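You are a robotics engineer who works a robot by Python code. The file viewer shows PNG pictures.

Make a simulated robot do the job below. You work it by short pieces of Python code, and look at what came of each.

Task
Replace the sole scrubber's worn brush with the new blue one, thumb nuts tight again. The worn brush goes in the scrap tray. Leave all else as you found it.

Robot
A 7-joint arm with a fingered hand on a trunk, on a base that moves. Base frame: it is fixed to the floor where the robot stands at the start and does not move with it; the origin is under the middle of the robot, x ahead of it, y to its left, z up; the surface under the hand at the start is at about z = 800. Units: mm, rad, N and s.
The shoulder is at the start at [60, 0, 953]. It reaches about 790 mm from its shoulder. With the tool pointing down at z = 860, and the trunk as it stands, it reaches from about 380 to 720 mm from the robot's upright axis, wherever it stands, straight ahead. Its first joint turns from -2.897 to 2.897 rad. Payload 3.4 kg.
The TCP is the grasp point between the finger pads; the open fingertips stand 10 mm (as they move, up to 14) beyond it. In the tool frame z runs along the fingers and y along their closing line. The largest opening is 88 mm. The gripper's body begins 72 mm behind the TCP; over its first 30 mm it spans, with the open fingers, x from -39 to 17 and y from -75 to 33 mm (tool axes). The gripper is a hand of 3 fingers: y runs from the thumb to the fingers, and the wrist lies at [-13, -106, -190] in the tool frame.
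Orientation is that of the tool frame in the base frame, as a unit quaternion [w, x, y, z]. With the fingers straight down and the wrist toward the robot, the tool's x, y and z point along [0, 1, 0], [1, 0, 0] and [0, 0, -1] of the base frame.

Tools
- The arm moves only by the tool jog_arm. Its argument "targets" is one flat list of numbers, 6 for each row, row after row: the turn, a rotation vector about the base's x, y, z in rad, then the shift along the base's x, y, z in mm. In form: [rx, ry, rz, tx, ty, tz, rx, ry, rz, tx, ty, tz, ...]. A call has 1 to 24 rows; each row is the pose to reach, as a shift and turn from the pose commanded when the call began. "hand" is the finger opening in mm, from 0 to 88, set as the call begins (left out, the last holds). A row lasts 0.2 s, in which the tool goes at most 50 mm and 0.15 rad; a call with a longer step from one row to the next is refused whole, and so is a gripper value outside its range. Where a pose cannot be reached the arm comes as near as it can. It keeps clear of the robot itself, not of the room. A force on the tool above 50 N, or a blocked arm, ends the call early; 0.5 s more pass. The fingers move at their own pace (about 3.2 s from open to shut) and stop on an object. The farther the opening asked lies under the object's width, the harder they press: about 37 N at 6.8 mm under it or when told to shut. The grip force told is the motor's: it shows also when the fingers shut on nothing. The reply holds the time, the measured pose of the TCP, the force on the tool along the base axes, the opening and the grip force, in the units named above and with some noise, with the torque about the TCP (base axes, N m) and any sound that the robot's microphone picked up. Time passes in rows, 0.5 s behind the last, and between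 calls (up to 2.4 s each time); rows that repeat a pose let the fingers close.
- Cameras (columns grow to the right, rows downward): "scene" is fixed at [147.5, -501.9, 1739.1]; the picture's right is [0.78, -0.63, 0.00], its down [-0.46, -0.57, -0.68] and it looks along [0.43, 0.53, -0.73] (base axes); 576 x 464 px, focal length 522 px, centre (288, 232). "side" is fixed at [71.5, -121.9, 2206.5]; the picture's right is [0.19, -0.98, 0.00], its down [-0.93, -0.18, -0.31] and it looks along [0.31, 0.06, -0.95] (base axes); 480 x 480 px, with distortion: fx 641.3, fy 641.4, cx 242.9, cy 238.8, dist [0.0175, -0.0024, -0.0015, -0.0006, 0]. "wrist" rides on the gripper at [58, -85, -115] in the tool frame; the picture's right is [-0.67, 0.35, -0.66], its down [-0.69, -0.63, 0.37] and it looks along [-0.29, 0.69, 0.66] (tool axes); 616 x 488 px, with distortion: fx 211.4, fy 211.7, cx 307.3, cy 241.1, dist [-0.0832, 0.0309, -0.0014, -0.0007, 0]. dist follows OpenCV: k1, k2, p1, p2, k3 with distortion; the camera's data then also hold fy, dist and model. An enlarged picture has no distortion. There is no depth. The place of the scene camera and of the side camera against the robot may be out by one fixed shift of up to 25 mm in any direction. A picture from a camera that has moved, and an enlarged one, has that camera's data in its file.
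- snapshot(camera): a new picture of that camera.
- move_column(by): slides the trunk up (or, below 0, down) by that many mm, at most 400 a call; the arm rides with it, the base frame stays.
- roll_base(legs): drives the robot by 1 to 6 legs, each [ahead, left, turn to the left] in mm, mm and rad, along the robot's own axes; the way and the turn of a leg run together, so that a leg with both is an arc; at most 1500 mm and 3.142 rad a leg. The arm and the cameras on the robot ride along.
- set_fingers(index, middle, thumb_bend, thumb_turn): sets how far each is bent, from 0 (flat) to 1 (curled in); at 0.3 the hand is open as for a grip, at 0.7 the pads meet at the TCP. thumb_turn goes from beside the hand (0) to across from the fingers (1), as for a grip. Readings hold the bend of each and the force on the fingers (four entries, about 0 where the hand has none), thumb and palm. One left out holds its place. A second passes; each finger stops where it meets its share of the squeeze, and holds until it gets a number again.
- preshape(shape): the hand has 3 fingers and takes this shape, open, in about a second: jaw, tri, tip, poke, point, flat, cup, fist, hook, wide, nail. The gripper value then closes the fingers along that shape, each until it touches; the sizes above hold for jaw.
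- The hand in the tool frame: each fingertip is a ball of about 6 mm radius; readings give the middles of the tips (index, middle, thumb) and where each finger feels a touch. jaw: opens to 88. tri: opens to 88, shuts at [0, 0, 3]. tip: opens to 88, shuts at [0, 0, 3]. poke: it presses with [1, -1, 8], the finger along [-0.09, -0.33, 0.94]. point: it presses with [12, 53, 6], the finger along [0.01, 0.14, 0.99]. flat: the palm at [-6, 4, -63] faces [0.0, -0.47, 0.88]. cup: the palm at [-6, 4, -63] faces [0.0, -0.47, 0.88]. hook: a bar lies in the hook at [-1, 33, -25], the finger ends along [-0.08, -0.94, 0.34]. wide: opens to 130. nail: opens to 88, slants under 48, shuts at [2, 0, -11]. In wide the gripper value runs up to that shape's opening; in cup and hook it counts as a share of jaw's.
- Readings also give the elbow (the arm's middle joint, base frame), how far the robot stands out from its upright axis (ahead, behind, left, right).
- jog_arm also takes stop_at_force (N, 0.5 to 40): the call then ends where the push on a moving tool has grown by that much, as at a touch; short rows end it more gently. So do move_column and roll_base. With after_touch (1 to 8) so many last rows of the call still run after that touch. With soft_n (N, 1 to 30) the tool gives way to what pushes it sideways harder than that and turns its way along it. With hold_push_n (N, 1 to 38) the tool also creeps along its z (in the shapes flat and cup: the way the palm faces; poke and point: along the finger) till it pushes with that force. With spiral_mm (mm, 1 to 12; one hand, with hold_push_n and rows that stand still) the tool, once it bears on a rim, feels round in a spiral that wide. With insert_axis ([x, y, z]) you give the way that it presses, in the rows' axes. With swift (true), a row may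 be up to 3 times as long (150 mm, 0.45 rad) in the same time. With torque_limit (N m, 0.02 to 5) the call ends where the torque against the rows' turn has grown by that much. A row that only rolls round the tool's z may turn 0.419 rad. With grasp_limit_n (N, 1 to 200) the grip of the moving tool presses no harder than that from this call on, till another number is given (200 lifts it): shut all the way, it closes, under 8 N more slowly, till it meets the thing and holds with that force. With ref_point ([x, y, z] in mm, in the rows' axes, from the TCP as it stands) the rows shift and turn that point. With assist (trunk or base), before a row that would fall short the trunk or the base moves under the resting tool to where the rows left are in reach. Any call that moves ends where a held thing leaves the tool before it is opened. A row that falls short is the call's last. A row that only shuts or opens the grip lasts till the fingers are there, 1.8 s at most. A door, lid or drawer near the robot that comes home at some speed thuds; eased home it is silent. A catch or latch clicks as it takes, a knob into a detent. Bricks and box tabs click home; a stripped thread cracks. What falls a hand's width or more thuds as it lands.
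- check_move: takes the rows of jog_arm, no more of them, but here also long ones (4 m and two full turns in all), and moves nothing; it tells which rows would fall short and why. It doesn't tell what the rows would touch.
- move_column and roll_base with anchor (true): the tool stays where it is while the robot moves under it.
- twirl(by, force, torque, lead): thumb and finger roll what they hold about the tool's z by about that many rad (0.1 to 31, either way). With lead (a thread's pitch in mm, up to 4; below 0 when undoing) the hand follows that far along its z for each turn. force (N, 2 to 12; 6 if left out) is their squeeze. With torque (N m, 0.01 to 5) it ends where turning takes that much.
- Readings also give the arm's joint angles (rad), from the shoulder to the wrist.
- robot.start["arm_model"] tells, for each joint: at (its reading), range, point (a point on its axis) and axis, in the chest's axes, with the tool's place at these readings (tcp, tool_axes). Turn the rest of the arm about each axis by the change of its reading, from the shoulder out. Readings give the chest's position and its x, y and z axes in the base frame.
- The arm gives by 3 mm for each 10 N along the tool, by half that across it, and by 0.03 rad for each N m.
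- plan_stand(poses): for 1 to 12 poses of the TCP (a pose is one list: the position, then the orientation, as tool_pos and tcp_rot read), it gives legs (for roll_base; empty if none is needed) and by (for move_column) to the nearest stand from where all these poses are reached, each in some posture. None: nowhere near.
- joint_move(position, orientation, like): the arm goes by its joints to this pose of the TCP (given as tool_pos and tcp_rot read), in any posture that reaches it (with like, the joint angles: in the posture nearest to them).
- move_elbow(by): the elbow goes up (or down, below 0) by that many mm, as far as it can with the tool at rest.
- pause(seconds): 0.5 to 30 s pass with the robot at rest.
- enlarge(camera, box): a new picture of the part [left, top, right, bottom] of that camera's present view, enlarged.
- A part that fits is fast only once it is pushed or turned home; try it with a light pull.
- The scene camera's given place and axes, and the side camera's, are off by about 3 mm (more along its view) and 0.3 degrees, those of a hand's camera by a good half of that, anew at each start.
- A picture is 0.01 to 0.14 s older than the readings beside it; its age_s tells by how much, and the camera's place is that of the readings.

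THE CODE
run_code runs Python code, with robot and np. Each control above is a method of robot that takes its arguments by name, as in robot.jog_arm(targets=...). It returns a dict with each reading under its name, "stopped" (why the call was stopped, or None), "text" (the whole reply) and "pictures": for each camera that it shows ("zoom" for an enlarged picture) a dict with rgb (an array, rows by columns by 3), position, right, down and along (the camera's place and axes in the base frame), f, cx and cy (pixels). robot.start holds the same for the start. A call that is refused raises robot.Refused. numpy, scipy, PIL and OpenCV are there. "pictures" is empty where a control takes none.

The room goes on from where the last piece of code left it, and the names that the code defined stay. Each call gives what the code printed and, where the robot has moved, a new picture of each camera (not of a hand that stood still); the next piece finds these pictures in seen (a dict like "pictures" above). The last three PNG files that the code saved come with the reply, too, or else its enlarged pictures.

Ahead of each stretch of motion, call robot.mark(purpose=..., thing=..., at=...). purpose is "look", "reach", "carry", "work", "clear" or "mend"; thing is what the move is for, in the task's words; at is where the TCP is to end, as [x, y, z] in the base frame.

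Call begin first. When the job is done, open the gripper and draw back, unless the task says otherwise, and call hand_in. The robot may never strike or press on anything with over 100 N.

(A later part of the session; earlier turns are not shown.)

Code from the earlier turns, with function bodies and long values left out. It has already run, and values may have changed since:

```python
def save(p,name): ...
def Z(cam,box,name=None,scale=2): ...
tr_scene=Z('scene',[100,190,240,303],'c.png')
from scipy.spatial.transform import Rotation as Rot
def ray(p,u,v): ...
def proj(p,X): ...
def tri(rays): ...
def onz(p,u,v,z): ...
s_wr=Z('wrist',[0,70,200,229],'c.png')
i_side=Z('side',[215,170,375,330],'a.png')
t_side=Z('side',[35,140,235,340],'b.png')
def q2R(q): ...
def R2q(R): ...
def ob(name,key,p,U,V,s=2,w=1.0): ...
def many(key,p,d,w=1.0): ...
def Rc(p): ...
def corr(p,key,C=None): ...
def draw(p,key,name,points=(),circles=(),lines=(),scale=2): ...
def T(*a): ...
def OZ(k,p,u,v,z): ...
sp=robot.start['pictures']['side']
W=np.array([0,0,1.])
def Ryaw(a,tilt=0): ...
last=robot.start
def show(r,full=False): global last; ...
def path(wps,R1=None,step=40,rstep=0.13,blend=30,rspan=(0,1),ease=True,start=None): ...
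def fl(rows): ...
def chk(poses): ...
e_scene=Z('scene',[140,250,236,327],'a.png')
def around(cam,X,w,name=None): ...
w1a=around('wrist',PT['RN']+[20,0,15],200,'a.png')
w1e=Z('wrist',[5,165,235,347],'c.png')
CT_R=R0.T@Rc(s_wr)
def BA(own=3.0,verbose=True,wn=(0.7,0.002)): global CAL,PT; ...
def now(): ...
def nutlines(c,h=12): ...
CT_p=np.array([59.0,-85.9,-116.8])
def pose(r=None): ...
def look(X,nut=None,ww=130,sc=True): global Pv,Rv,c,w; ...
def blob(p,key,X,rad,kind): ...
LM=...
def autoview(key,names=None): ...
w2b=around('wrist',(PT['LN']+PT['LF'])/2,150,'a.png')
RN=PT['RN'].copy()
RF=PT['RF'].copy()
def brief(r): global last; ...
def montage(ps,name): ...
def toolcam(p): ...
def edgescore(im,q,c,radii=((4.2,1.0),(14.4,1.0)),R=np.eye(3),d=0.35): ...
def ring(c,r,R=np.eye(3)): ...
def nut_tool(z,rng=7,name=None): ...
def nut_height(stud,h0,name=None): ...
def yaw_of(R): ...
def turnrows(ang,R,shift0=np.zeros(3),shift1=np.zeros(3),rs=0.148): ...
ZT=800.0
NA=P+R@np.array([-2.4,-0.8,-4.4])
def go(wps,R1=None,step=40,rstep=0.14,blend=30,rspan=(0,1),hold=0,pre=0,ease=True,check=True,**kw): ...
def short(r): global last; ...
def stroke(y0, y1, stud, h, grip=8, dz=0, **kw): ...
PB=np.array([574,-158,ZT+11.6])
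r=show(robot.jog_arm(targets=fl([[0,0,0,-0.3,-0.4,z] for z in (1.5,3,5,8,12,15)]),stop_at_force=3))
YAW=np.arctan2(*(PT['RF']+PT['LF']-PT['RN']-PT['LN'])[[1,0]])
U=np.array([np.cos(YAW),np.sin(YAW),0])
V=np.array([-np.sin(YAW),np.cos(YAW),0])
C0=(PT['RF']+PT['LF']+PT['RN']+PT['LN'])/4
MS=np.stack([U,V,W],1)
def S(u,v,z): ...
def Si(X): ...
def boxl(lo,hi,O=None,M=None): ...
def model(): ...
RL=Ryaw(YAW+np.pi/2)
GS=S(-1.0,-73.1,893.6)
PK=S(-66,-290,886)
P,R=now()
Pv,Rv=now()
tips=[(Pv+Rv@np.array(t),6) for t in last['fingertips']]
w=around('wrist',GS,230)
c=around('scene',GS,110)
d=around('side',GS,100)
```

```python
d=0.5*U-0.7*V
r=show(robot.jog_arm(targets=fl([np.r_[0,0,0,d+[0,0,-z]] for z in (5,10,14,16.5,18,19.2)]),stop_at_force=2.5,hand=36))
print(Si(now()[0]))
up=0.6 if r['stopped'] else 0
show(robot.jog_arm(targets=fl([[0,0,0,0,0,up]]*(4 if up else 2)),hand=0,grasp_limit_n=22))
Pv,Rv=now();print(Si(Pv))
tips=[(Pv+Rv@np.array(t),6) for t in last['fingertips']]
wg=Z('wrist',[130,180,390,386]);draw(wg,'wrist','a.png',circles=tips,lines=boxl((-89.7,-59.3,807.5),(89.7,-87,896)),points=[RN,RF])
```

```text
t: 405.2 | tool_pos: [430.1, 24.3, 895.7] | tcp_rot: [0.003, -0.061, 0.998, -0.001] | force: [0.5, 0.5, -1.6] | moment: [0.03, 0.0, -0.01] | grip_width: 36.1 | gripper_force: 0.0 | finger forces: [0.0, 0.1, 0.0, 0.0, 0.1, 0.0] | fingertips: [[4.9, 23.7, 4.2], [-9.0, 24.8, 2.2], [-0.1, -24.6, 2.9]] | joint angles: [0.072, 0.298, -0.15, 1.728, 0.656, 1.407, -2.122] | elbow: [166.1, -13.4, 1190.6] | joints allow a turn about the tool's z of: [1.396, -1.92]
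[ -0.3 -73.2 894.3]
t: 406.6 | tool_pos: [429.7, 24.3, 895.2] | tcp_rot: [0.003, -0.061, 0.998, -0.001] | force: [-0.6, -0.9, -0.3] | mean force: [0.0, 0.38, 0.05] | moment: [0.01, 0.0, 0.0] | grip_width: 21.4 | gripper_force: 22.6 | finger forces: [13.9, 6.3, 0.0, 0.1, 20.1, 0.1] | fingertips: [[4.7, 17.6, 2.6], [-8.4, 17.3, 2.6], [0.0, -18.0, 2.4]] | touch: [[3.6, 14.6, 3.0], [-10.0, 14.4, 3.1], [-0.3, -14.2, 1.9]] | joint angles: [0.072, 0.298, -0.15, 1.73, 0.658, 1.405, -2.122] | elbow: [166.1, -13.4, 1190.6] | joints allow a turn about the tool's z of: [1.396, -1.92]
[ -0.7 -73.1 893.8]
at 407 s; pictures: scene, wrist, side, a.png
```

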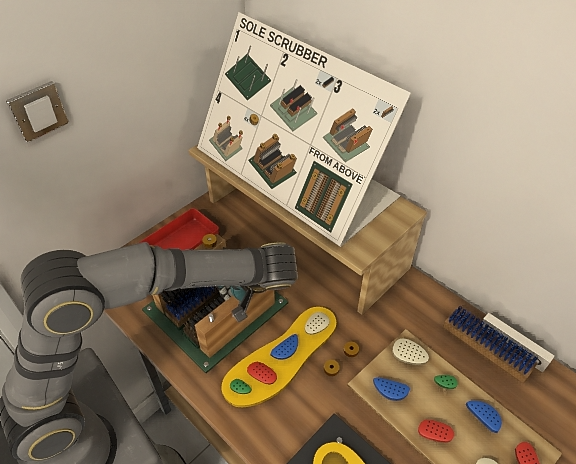

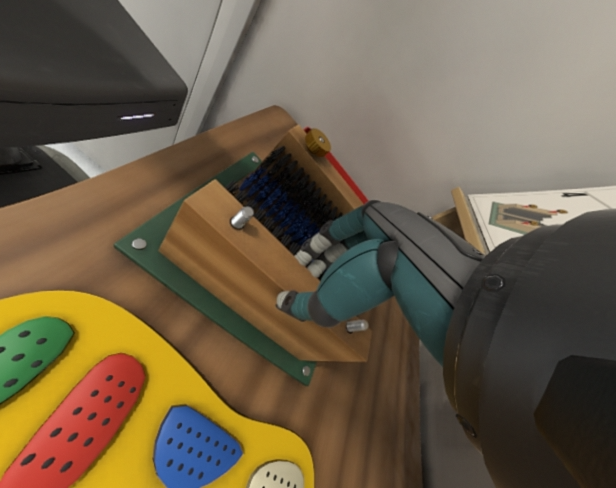

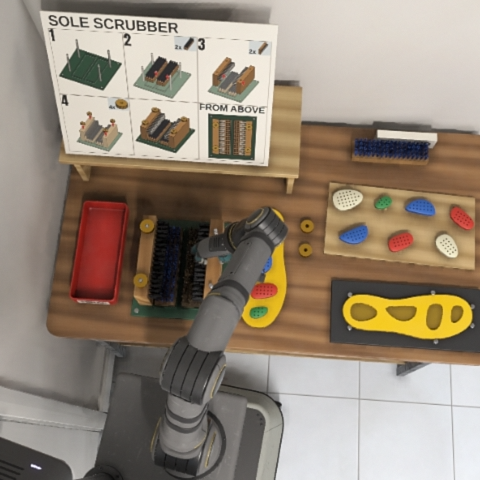

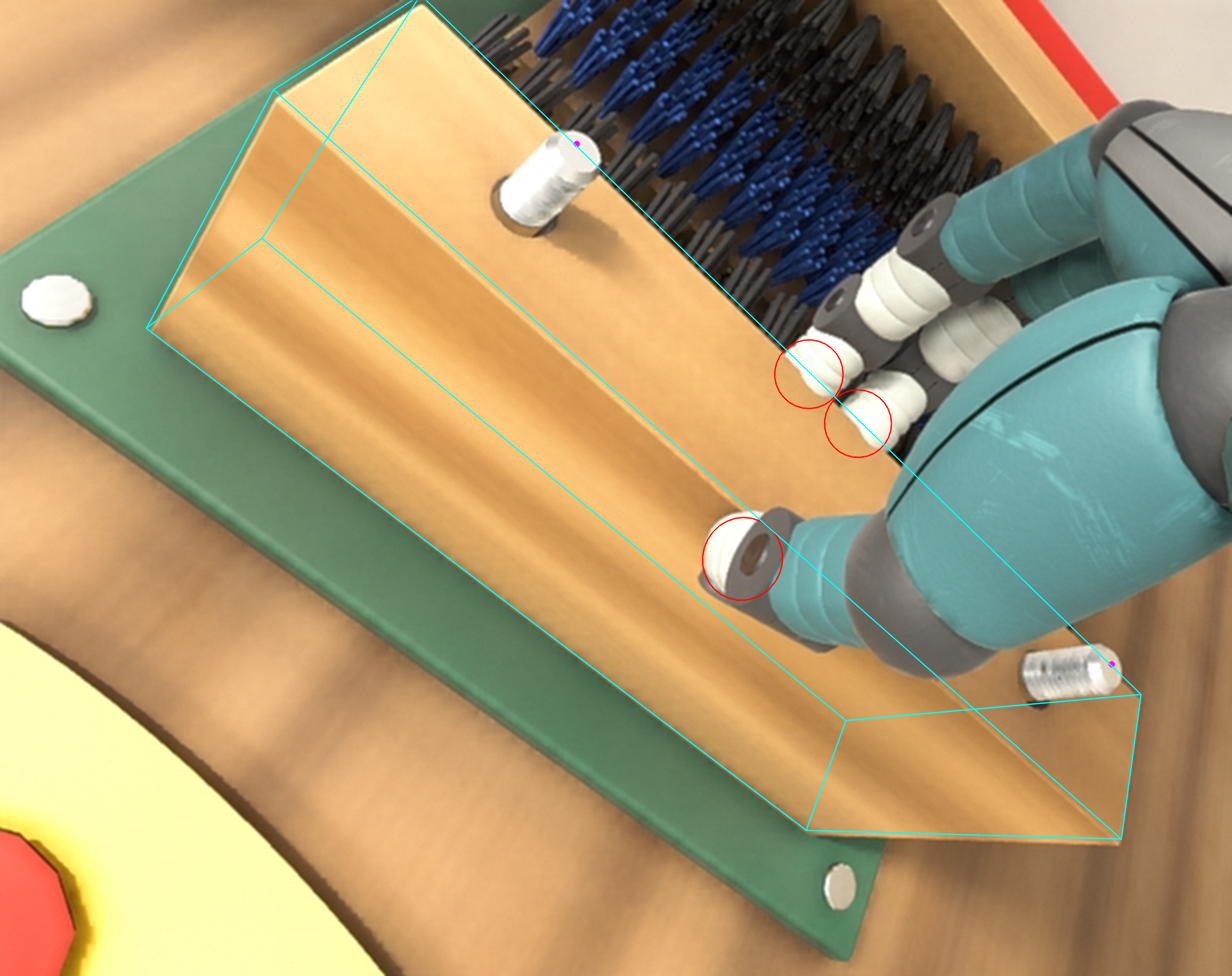

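```python
robot.mark(purpose='carry',thing='right side brush',at=PK.round().tolist())
r=show(robot.jog_arm(targets=fl([[0,0,0,0,0,z] for z in (3,8,16,26,36,46,56,66,76,86,96,106,116)]),stop_at_force=11))
Pv,Rv=now();print(Si(Pv))
tips=[(Pv+Rv@np.array(t),6) for t in last['fingertips']]
dz=Pv[2]-894.3
wl=Z('wrist',[130,180,390,386]);draw(wl,'wrist','a.png',circles=tips,lines=boxl((-89.7,-59.3,807.5+dz),(89.7,-87,896+dz)),points=[RN,RF])
c=around('scene',S(0,-73,930),130);draw(c,'scene','b.png',lines=boxl((-89.7,-59.3,807.5+dz),(89.7,-87,896+dz)))
```

```text
t: 412.1 | tool_pos: [430.3, 24.2, 1011.3] | tcp_rot: [0.003, -0.061, 0.998, -0.001] | force: [0.8, 0.7, -2.1] | moment: [0.0, -0.02, 0.02] | grip_width: 20.9 | gripper_force: 22.4 | finger forces: [13.9, 6.4, 0.0, 0.1, 20.3, 0.0] | fingertips: [[3.7, 16.2, 5.0], [-8.4, 17.3, 2.6], [0.0, -18.0, 2.4]] | touch: [[3.8, 14.5, 2.3], [-9.3, 14.1, 2.7], [-0.3, -13.5, 2.4]] | joint angles: [0.079, 0.222, -0.141, 1.45, 0.639, 1.686, -1.909] | elbow: [149.4, -10.8, 1197.7] | joints allow a turn about the tool's z of: [3.665, -0.524]
[  -1.5  -73.  1010.2]
at 412 s; pictures: scene, wrist, side, a.png, b.png
```

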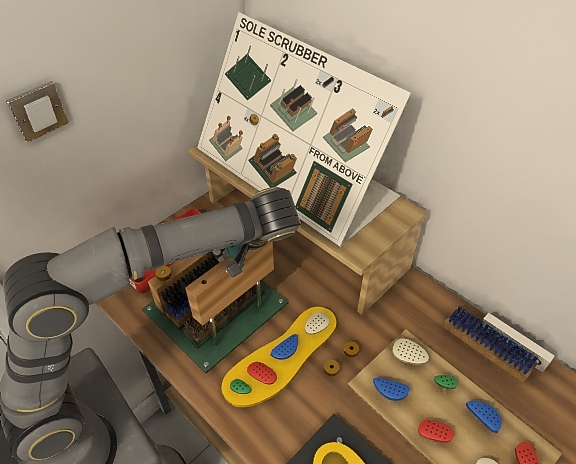

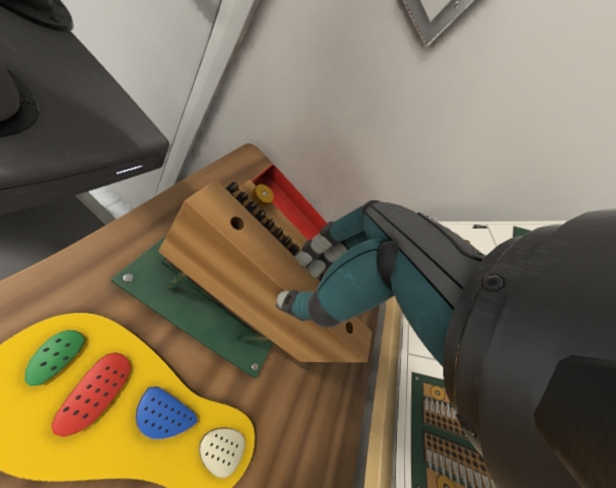

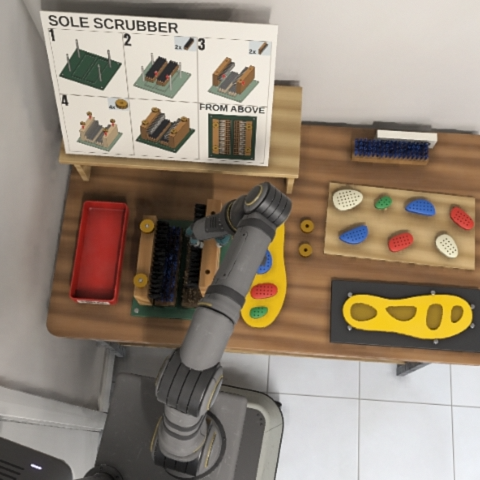

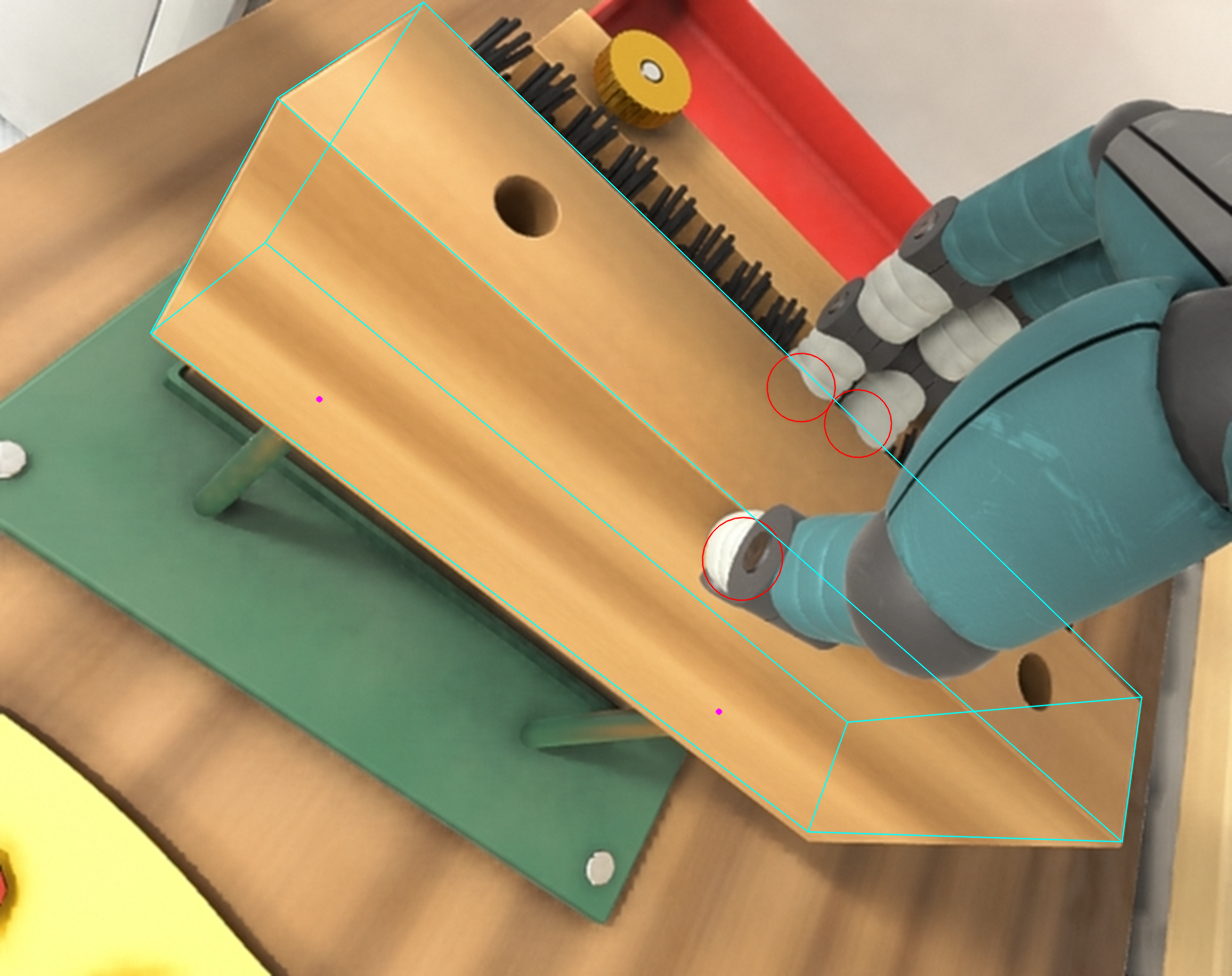

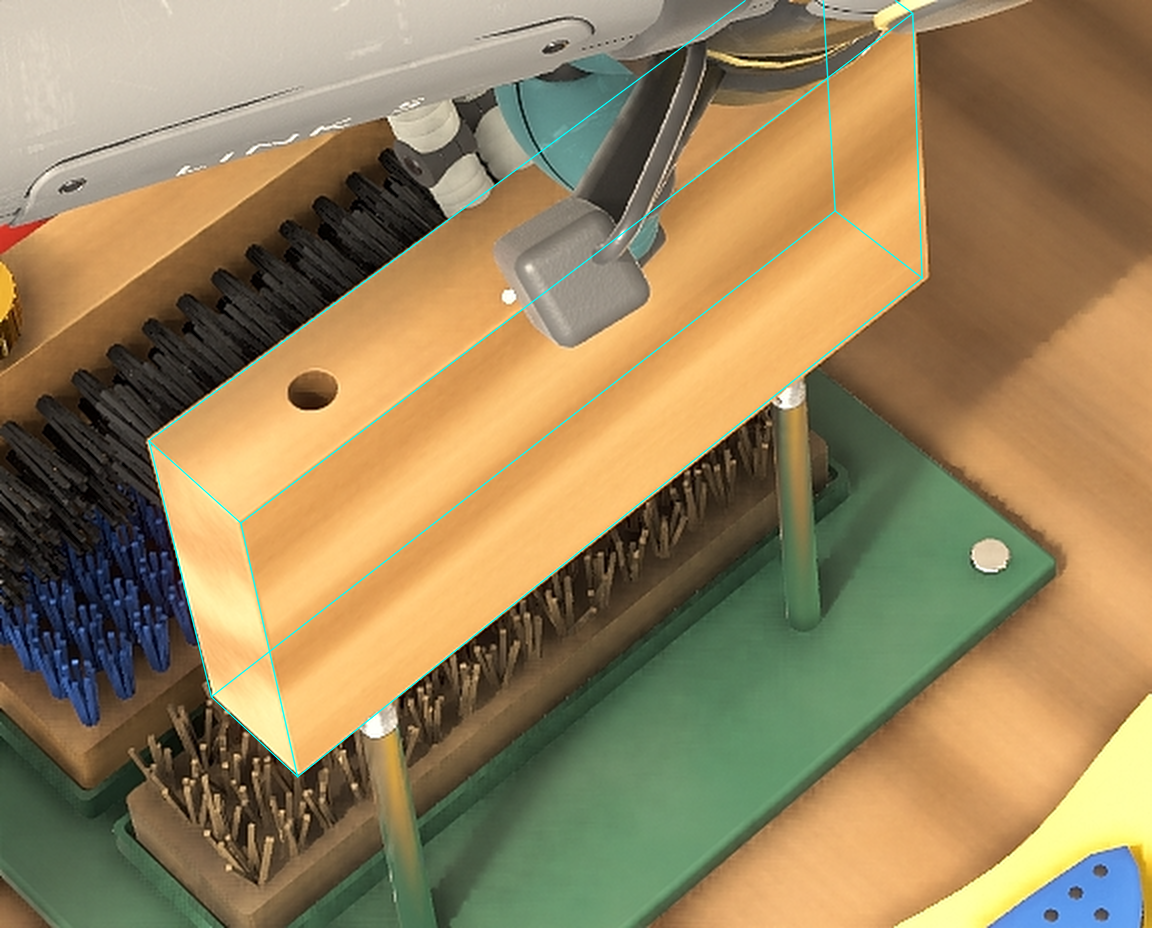

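```python
ref_scene=c;ref_w=wl
PK=S(-66,-295,886.8)
go([S(-20,-150,1014),PK+[0,0,75],PK+[0,0,7]],RL,step=32,blend=50)
r=show(robot.jog_arm(targets=fl([[0,0,0,0,0,-z] for z in (2,4,5.5,7,8.5,10,11.5)]),stop_at_force=3))
Pv,Rv=now();print(Si(Pv))
w=Z('wrist',[130,180,390,386]);draw(w,'wrist','a.png',lines=boxl((-89.7,-14,800),(89.7,14,888.5),O=np.r_[Pv[:2],0]+U))
wb_side=around('side',S(0,-30,830),110,'b.png')
wb_scene=around('scene',S(0,-30,830),130,'c.png')
```

```text
t: 415.0 | tool_pos: [394.0, -207.4, 894.4] | tcp_rot: [0.001, -0.063, 0.998, 0.0] | force: [0.1, 0.0, -3.9] | moment: [0.01, 0.0, 0.0] | grip_width: 20.8 | gripper_force: 21.8 | finger forces: [14.0, 6.5, 0.1, 0.1, 20.5, 0.0] | fingertips: [[3.6, 16.9, 3.2], [-10.2, 17.3, 2.8], [0.0, -18.0, 2.4]] | touch: [[3.9, 13.7, 3.4], [-9.9, 14.3, 2.7], [0.1, -14.3, 1.5]] | joint angles: [0.476, 0.593, -0.347, 1.33, 0.565, 1.787, -2.548] | elbow: [209.5, -89.3, 1151.9] | joints allow a turn about the tool's z of: [1.92, -0.698]
t: 417.0 | tool_pos: [393.1, -205.5, 887.2] | tcp_rot: [0.001, -0.063, 0.998, 0.0] | force: [0.8, -0.9, -1.1] | moment: [0.0, -0.02, 0.01] | grip_width: 20.7 | gripper_force: 22.5 | finger forces: [14.3, 7.0, 0.0, 0.0, 21.4, 0.1] | fingertips: [[3.6, 16.9, 3.2], [-10.2, 17.3, 2.8], [0.0, -18.0, 2.4]] | touch: [[4.3, 14.4, 2.8], [-9.8, 13.8, 3.1], [0.6, -14.8, 1.3]] | joint angles: [0.475, 0.599, -0.342, 1.342, 0.565, 1.772, -2.553] | elbow: [206.9, -90.0, 1146.8] | joints allow a turn about the tool's z of: [1.92, -1.047] | stopped in row 7: the force on the tool changed by as much as was asked; the commanded pose now lies on the row's line, as far along as the tool got
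[ -65.6 -297.   886.9]
at 417 s; pictures: scene, wrist, side, a.png, b.png, c.png
```

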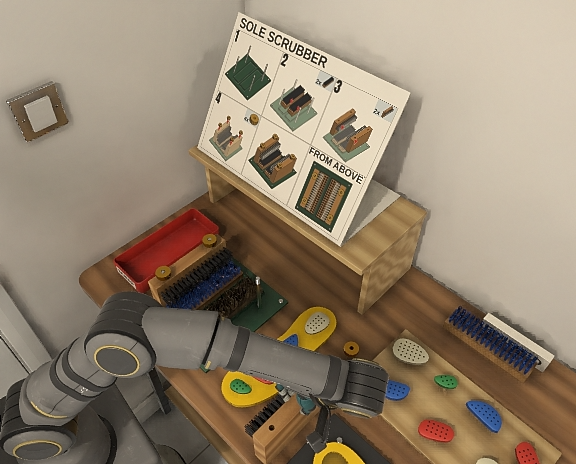

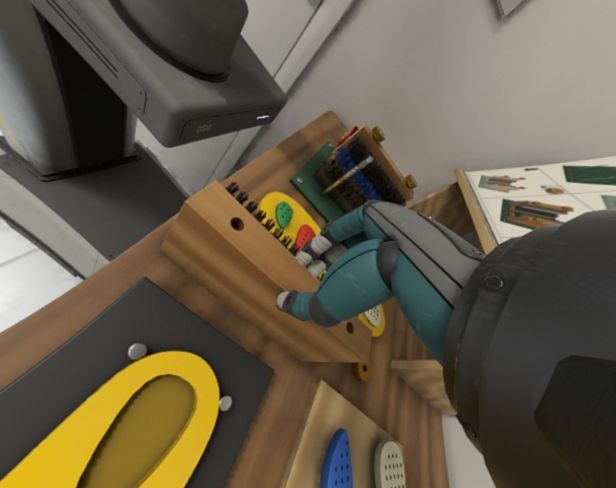

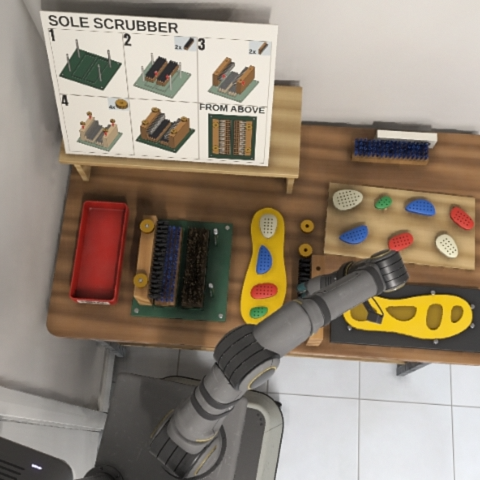

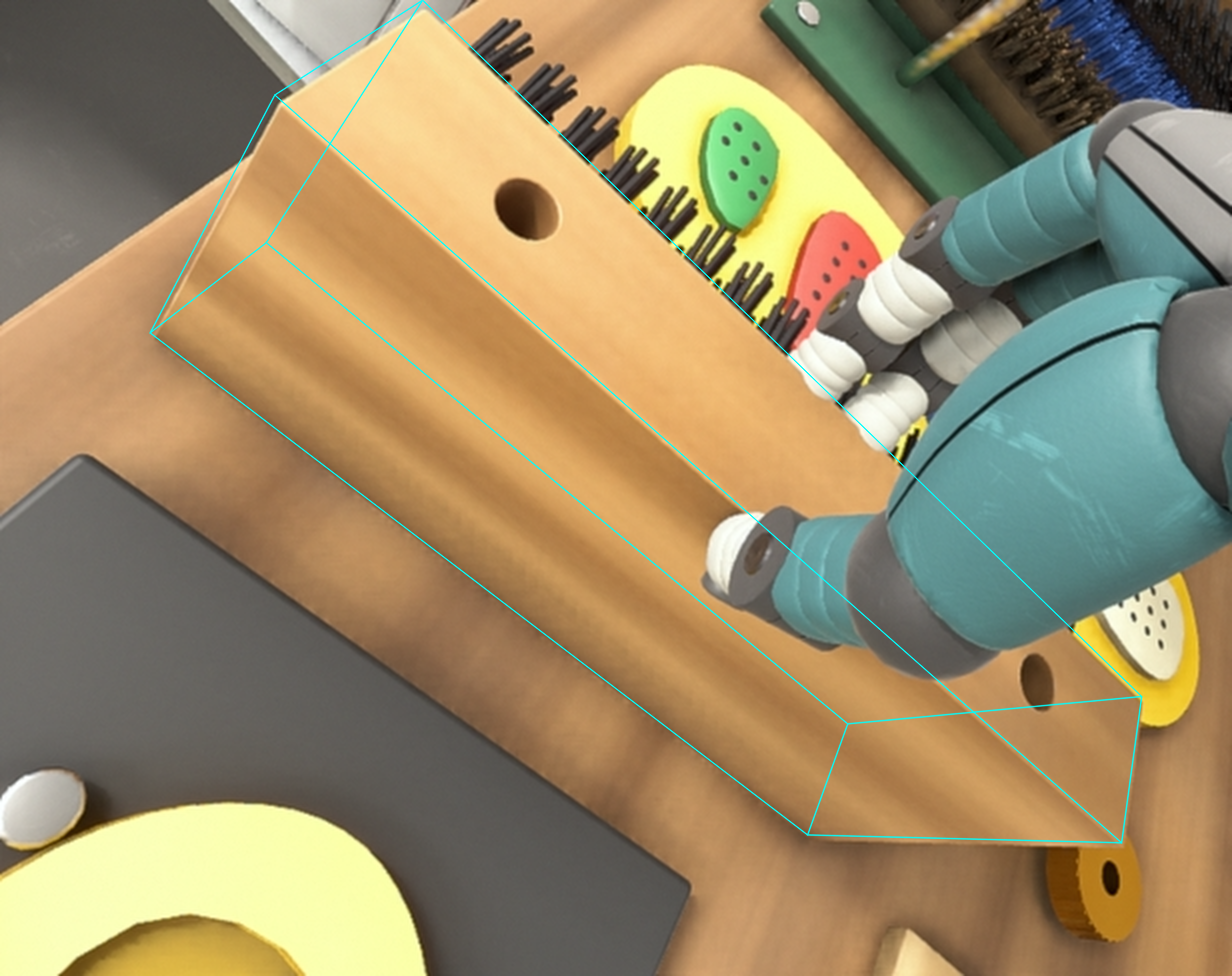

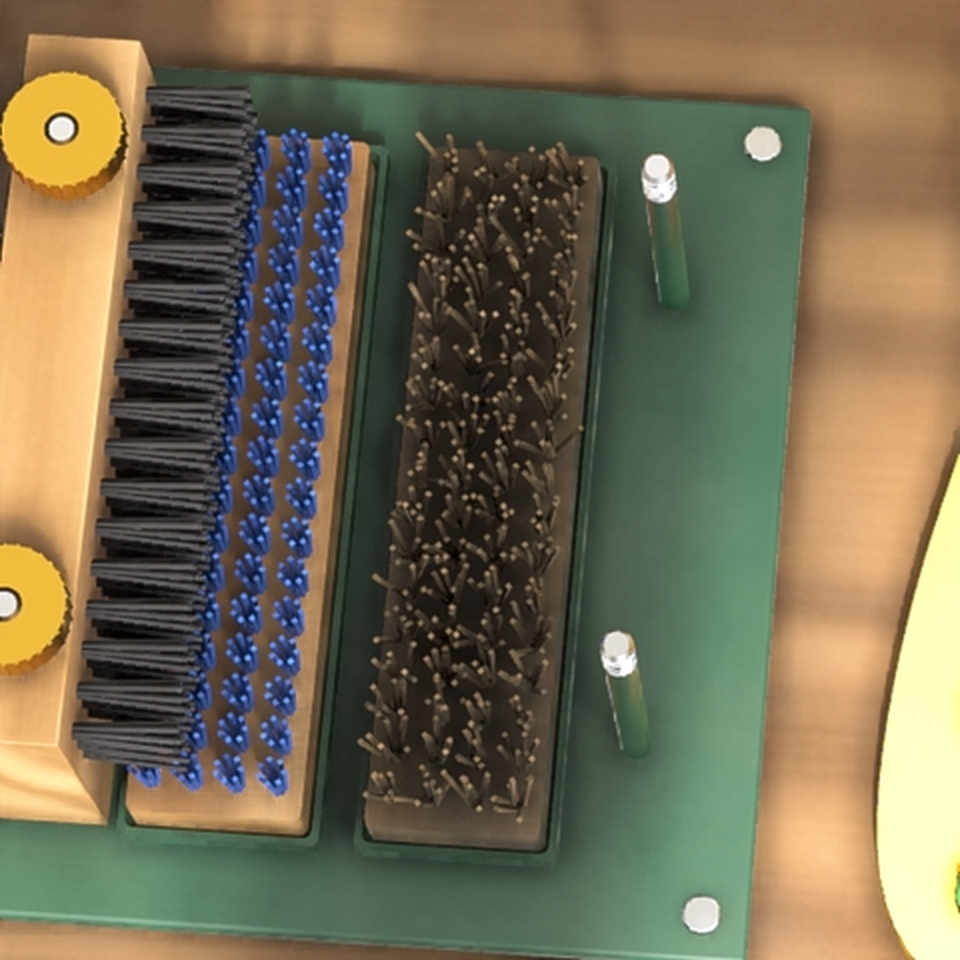

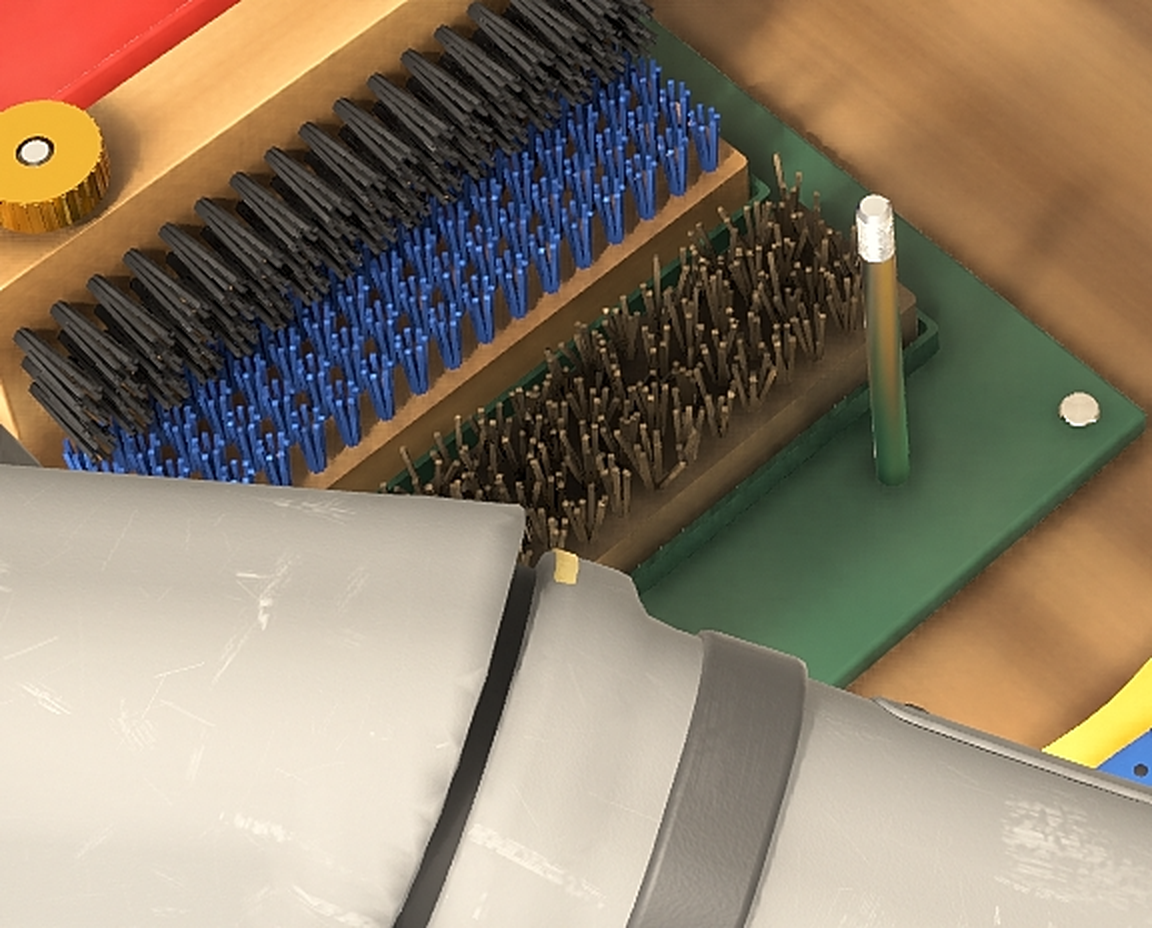

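```python
PKP,PKR=Pv.copy(),Rv.copy()
cz=around('scene',RF+[0,0,10],96);q=corr(cz,'scene');Pq=np.array([491.9,31.6,927.2]);Rq=Ryaw(np.radians(-45))
def toolplane(q,u,v,P,R,x):
    o,d=ray(q,u/2,v/2);o=R.T@(o-P);d=R.T@d;return (o+d*(x-o[0])/d[0]).round(1)
for n,u,v,x in [('mtip',742,514,-9.9),('mDIP',802,509,-18),('mPIP',843,423,-24),('mMCP',730,229,-24),('iDIP',769,413,-1),('tIP',362,393,-6),('tMCP',342,245,6),('ttip',404,436,0)]:
    print(n,toolplane(q,u,v,Pq,Rq,x),toolplane(q,u,v,Pq,Rq,x-3))
def TS(*a): X,e=T(*a);return Si(X),e
print('worn top far right',TS(('side',wb_side,601,158),('scene',wb_scene,917,299)))
print('rim top outer far right',TS(('side',wb_side,616,163),('scene',wb_scene,941,326)))
print('left top far inner',TS(('side',wb_side,367,141),('scene',wb_scene,748,159)))
for n,u,v,z in [('worn NL top',364,812,828),('worn NR top',544,823,828),('worn FL top',429,148,828),('rim NL out',355,848,814),('rim NR out',556,860,814),('rim NL in',363,841,814),('rim NR in',548,852,814)]: print(n,Si(OZ('side',wb_side,u,v,z)))
print('tray',TS(('side',t_side,239,296),('scene',tr_scene,765,152)),TS(('side',t_side,437,305),('scene',tr_scene,974,308)),TS(('side',t_side,170,755),('scene',tr_scene,113,578)),TS(('side',t_side,379,768),('scene',tr_scene,318,770)))
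for u,v in [(203,500),(421,500),(340,297),(280,765)]: print('tray rim outer',Si(OZ('side',t_side,u,v,841)))
draw(wb_side,'side','a.png',lines=boxl((-89.5,-9,807.5),(89.5,-53,828))[:2]+boxl((-91,-7.5,807.5),(91,-54.5,814))[1:2])
draw(wb_scene,'scene','b.png',lines=boxl((-89.5,-9,807.5),(89.5,-53,828))[1:2]+boxl((-93.5,-5,807.5),(93.5,-57,814)))
```

```text
mtip [-9.9 27.9  2.7] [-12.9  28.4  -1.3]
mDIP [-18.   38.9 -10.7] [-21.   39.3 -14.6]
mPIP [-24.   46.5 -41.3] [-27.   47.  -45.1]
mMCP [-24.   30.2 -85.7] [-27.   30.7 -89.3]
iDIP [ -1.   31.4 -12.7] [ -4.   31.9 -16.6]
tIP [ -6.  -33.5 -15.3] [ -9.  -32.8 -19.2]
tMCP [  6.  -37.3 -37.5] [  3.  -36.5 -41.2]
ttip [  0.  -28.9   2.8] [ -3.  -28.2  -1.1]
worn top far right (array([ 89.3, -52.6, 829.2]), array([0.3, 0.3]))
rim top outer far right (array([ 92.9, -55.8, 817.1]), array([0.4, 0.4]))
left top far inner (array([ 90.5,   8.6, 828.1]), array([0.2, 0.2]))
worn NL top [-86.6  -7.6 828. ]
worn NR top [-86.5 -52.7 828. ]
worn FL top [ 89.8  -7.7 828. ]
rim NL out [-93.   -4.6 814. ]
rim NR out [-92.8 -55.5 814. ]
rim NL in [-91.1  -6.4 814. ]
rim NR in [-90.9 -53.3 814. ]
tray (array([134.3, 234.7, 837.7]), array([0., 0.])) (array([133.7, 138.9, 842.5]), array([0.4, 0.4])) (array([-89.8, 234.1, 837.8]), array([0.3, 0.3])) (array([-90.4, 137.8, 841.7]), array([0.2, 0.2]))
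tray rim outer [ 31.  235.9 841. ]
tray rim outer [ 37.5 134.7 841. ]
tray rim outer [135.7 185.8 841. ]
tray rim outer [-91.6 182.8 841. ]
at 417 s; pictures: a.png, b.png
```

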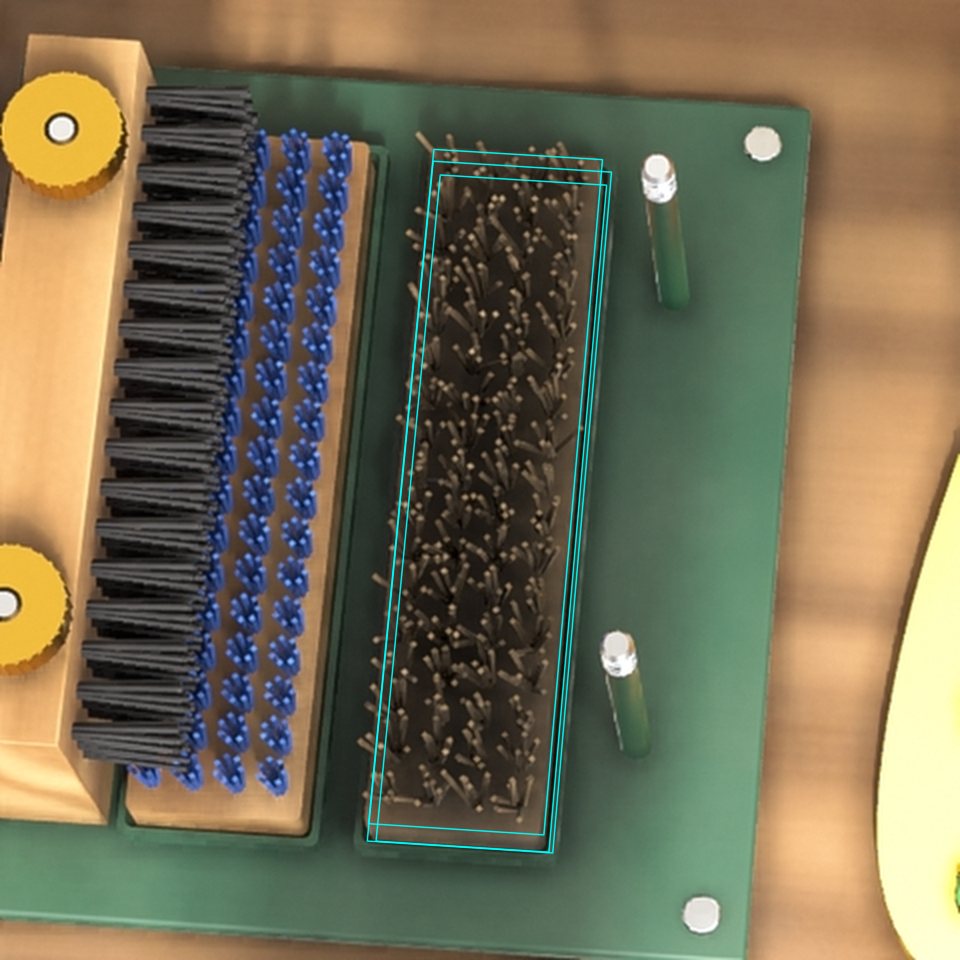

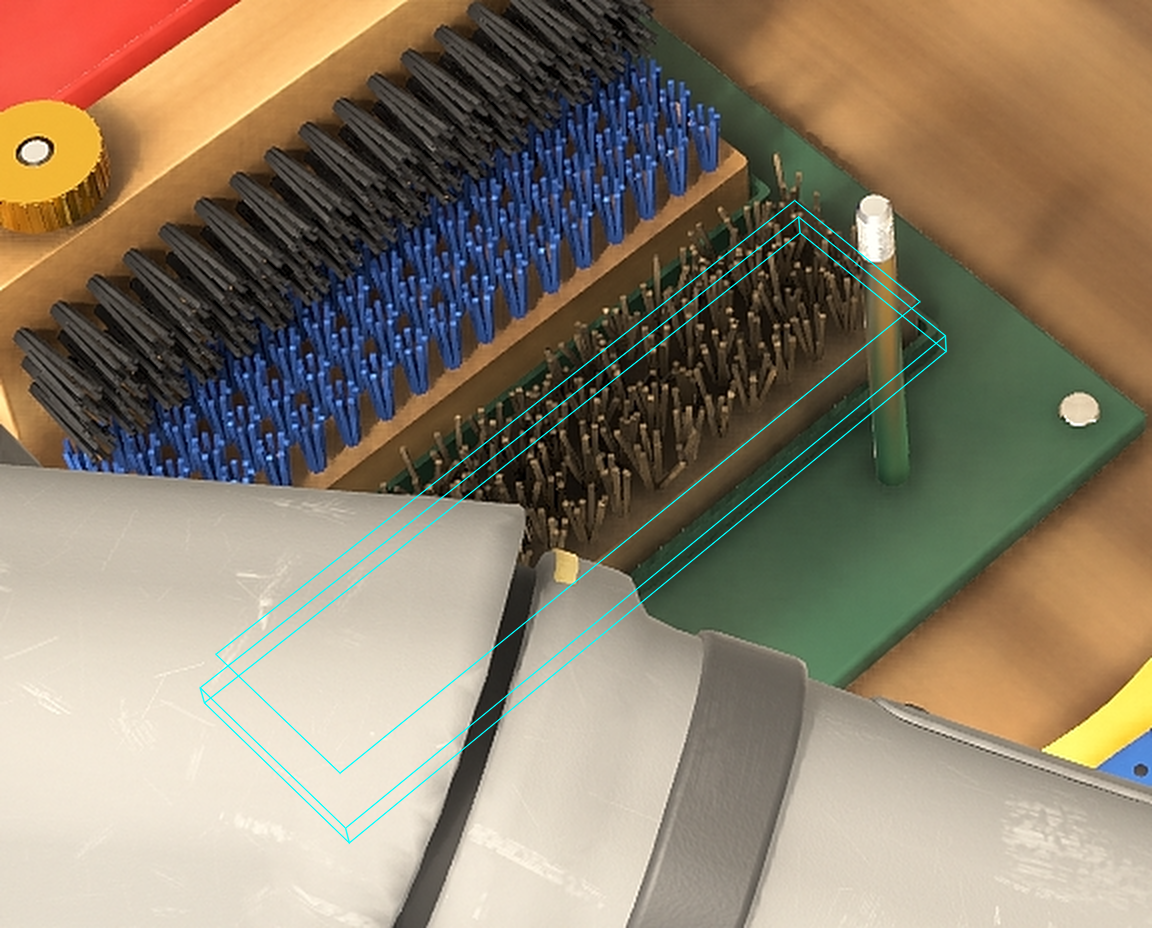

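```python
def path(wps,R1=None,step=40,rstep=0.13,blend=30,rspan=(0,1),ease=True,start=None,dyaw=None):
    P,R=start or pose();R1=R if R1 is None else R1
    w=[P]+[np.array(a,float) for a in wps];d=[w[0]]
    for i in range(1,len(w)-1):
        a,b,c=w[i-1],w[i],w[i+1];la,lc=np.linalg.norm(a-b),np.linalg.norm(c-b)
        p0=b+(a-b)/la*min(blend,la/2);p2=b+(c-b)/lc*min(blend,lc/2)
        d+=[(1-t)**2*p0+2*t*(1-t)*b+t*t*p2 for t in np.linspace(0,1,12)]
    d.append(w[-1]);d=np.array(d);s=np.r_[0,np.cumsum(np.linalg.norm(np.diff(d,axis=0),axis=1))]+np.arange(len(d))*1e-9
    rv=Rot.from_matrix(R1@R.T).as_rotvec()
    for n in range(1,80):
        v=np.ones(n)
        if ease and n>=3: v[0]=v[-1]=.45
        if ease and 6<=n<20: v[0]=v[-1]=.33;v[1]=v[-2]=.72
        f=np.cumsum(v)/v.sum();g=np.clip((f-rspan[0])/(rspan[1]-rspan[0]),0,1)
        if np.diff(np.r_[0,f]).max()*s[-1]<=step and np.diff(np.r_[0,g]).max()*np.linalg.norm(rv)<=rstep: break
    X=np.stack([np.interp(f*s[-1],s,d[:,k]) for k in range(3)],1)-P
    return np.hstack([np.outer(g,rv),X])
TILT=np.radians(3)
RW=Ryaw(YAW-np.pi/2,TILT);GW=S(1,-31.2,827)
chk([(S(-60,-285,945),Ryaw(1.2)),(S(-30,-150,950),Ryaw(0)),(S(1,-31,945),RW),(GW,RW),(S(1,-31,945),RW),(S(10,80,960),Ryaw(YAW)),(S(22,185,940),Ryaw(YAW+np.pi/2,TILT)),(S(22,185,822),Ryaw(YAW+np.pi/2,TILT))])
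robot.mark(purpose='clear',thing='right side brush',at=S(-58,-265,945).round().tolist())
P,R=now()
go([P+[0,0,45],S(-58,-265,945)],Ryaw(np.radians(55)),pre=1,hand=45,rspan=(.3,1),rstep=.148)
robot.mark(purpose='reach',thing='worn brush',at=GW.round().tolist())
go([S(1,-33,945),S(1,-31.2,864)],RW,rspan=(0,.8),rstep=.148,blend=30)
def overview(X,ww=200,L=(),sw=100):
    global Pv,Rv,w,c,d
    Pv,Rv=now();print('vis',Si(Pv),'read',Si(last['tool_pos']))
    tips=[(Pv+Rv@np.array(t),6) for t in last['fingertips']];hp=[Pv+Rv@h for h in HS]
    w=around('wrist',X,ww);draw(w,'wrist','a.png',circles=tips,lines=L,points=[RN,RF]+[PT[n] for n in LM])
    c=around('scene',Pv+[0,0,30],sw);draw(c,'scene','b.png',circles=tips,lines=L,points=hp)
    d=around('side',Pv+[0,0,30],sw);draw(d,'side','c.png',circles=tips,lines=L,points=hp)
p=corr(s_wr,'w0');Rw0=Rc(p)@CT_R.T;Pw0=p['position']-Rw0@CT_p
p=corr(w1a,'w1');Rw1=Rc(p)@CT_R.T;Pw1=p['position']-Rw1@CT_p
print([Rw0.T@(PT[n]-Pw0) for n in('hs1','hs2')],[Rw1.T@(PT[n]-Pw1) for n in('hs1b','hs2b')])
HS=[Rw0.T@(PT[n]-Pw0) for n in('hs1','hs2')]
overview(GW,260,boxl((-89.5,-7.8,807.5),(89.5,-52.7,828.5))[1:2])
```

```text
every row is in reach
fingertips at the last pose, as now bent (base frame): [[415.0, 300.0, 818.0], [428.0, 302.0, 818.0], [423.0, 266.0, 821.0]]
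t: 420.8 | tool_pos: [397.9, -172.2, 944.7] | tcp_rot: [0.0, 0.3, 0.954, -0.003] | force: [-0.5, 0.8, -0.1] | moment: [0.0, -0.01, 0.0] | grip_width: 43.8 | gripper_force: 0.0 | finger forces: [0.0, 0.1, 0.0, 0.0, 0.1, 0.1] | fingertips: [[4.8, 28.4, 3.9], [-9.1, 29.5, 3.2], [-0.3, -29.7, 3.5]] | joint angles: [0.382, 0.225, -0.412, 1.677, 0.724, 1.442, -1.92] | elbow: [136.2, -49.1, 1198.2] | joints allow a turn about the tool's z of: [4.014, -1.222]
t: 425.8 | tool_pos: [426.6, 65.6, 863.4] | tcp_rot: [-0.026, 0.998, 0.062, -0.005] | force: [0.0, 0.0, -0.1] | moment: [-0.01, 0.0, 0.0] | grip_width: 43.8 | gripper_force: 0.0 | finger forces: [0.0, 0.0, 0.0, 0.0, 0.0, 0.0] | fingertips: [[4.8, 28.4, 3.9], [-9.1, 29.5, 3.2], [-0.3, -29.7, 3.5]] | joint angles: [0.476, 0.45, 1.07, 1.881, -0.911, 1.478, 2.358] | elbow: [187.8, -32.2, 1177.5] | joints allow a turn about the tool's z of: [1.92, -5.236]
[array([  4.636,   0.658, -96.99 ]), array([-20.49 ,   0.536, -95.776])] [array([  4.721,   0.068, -96.999]), array([-20.35 ,  -0.156, -95.831])]
vis [  2.4 -32.7 861.3] read [  0.2 -30.4 863.4]
at 426 s; pictures: scene, wrist, side, a.png, b.png, c.png
```

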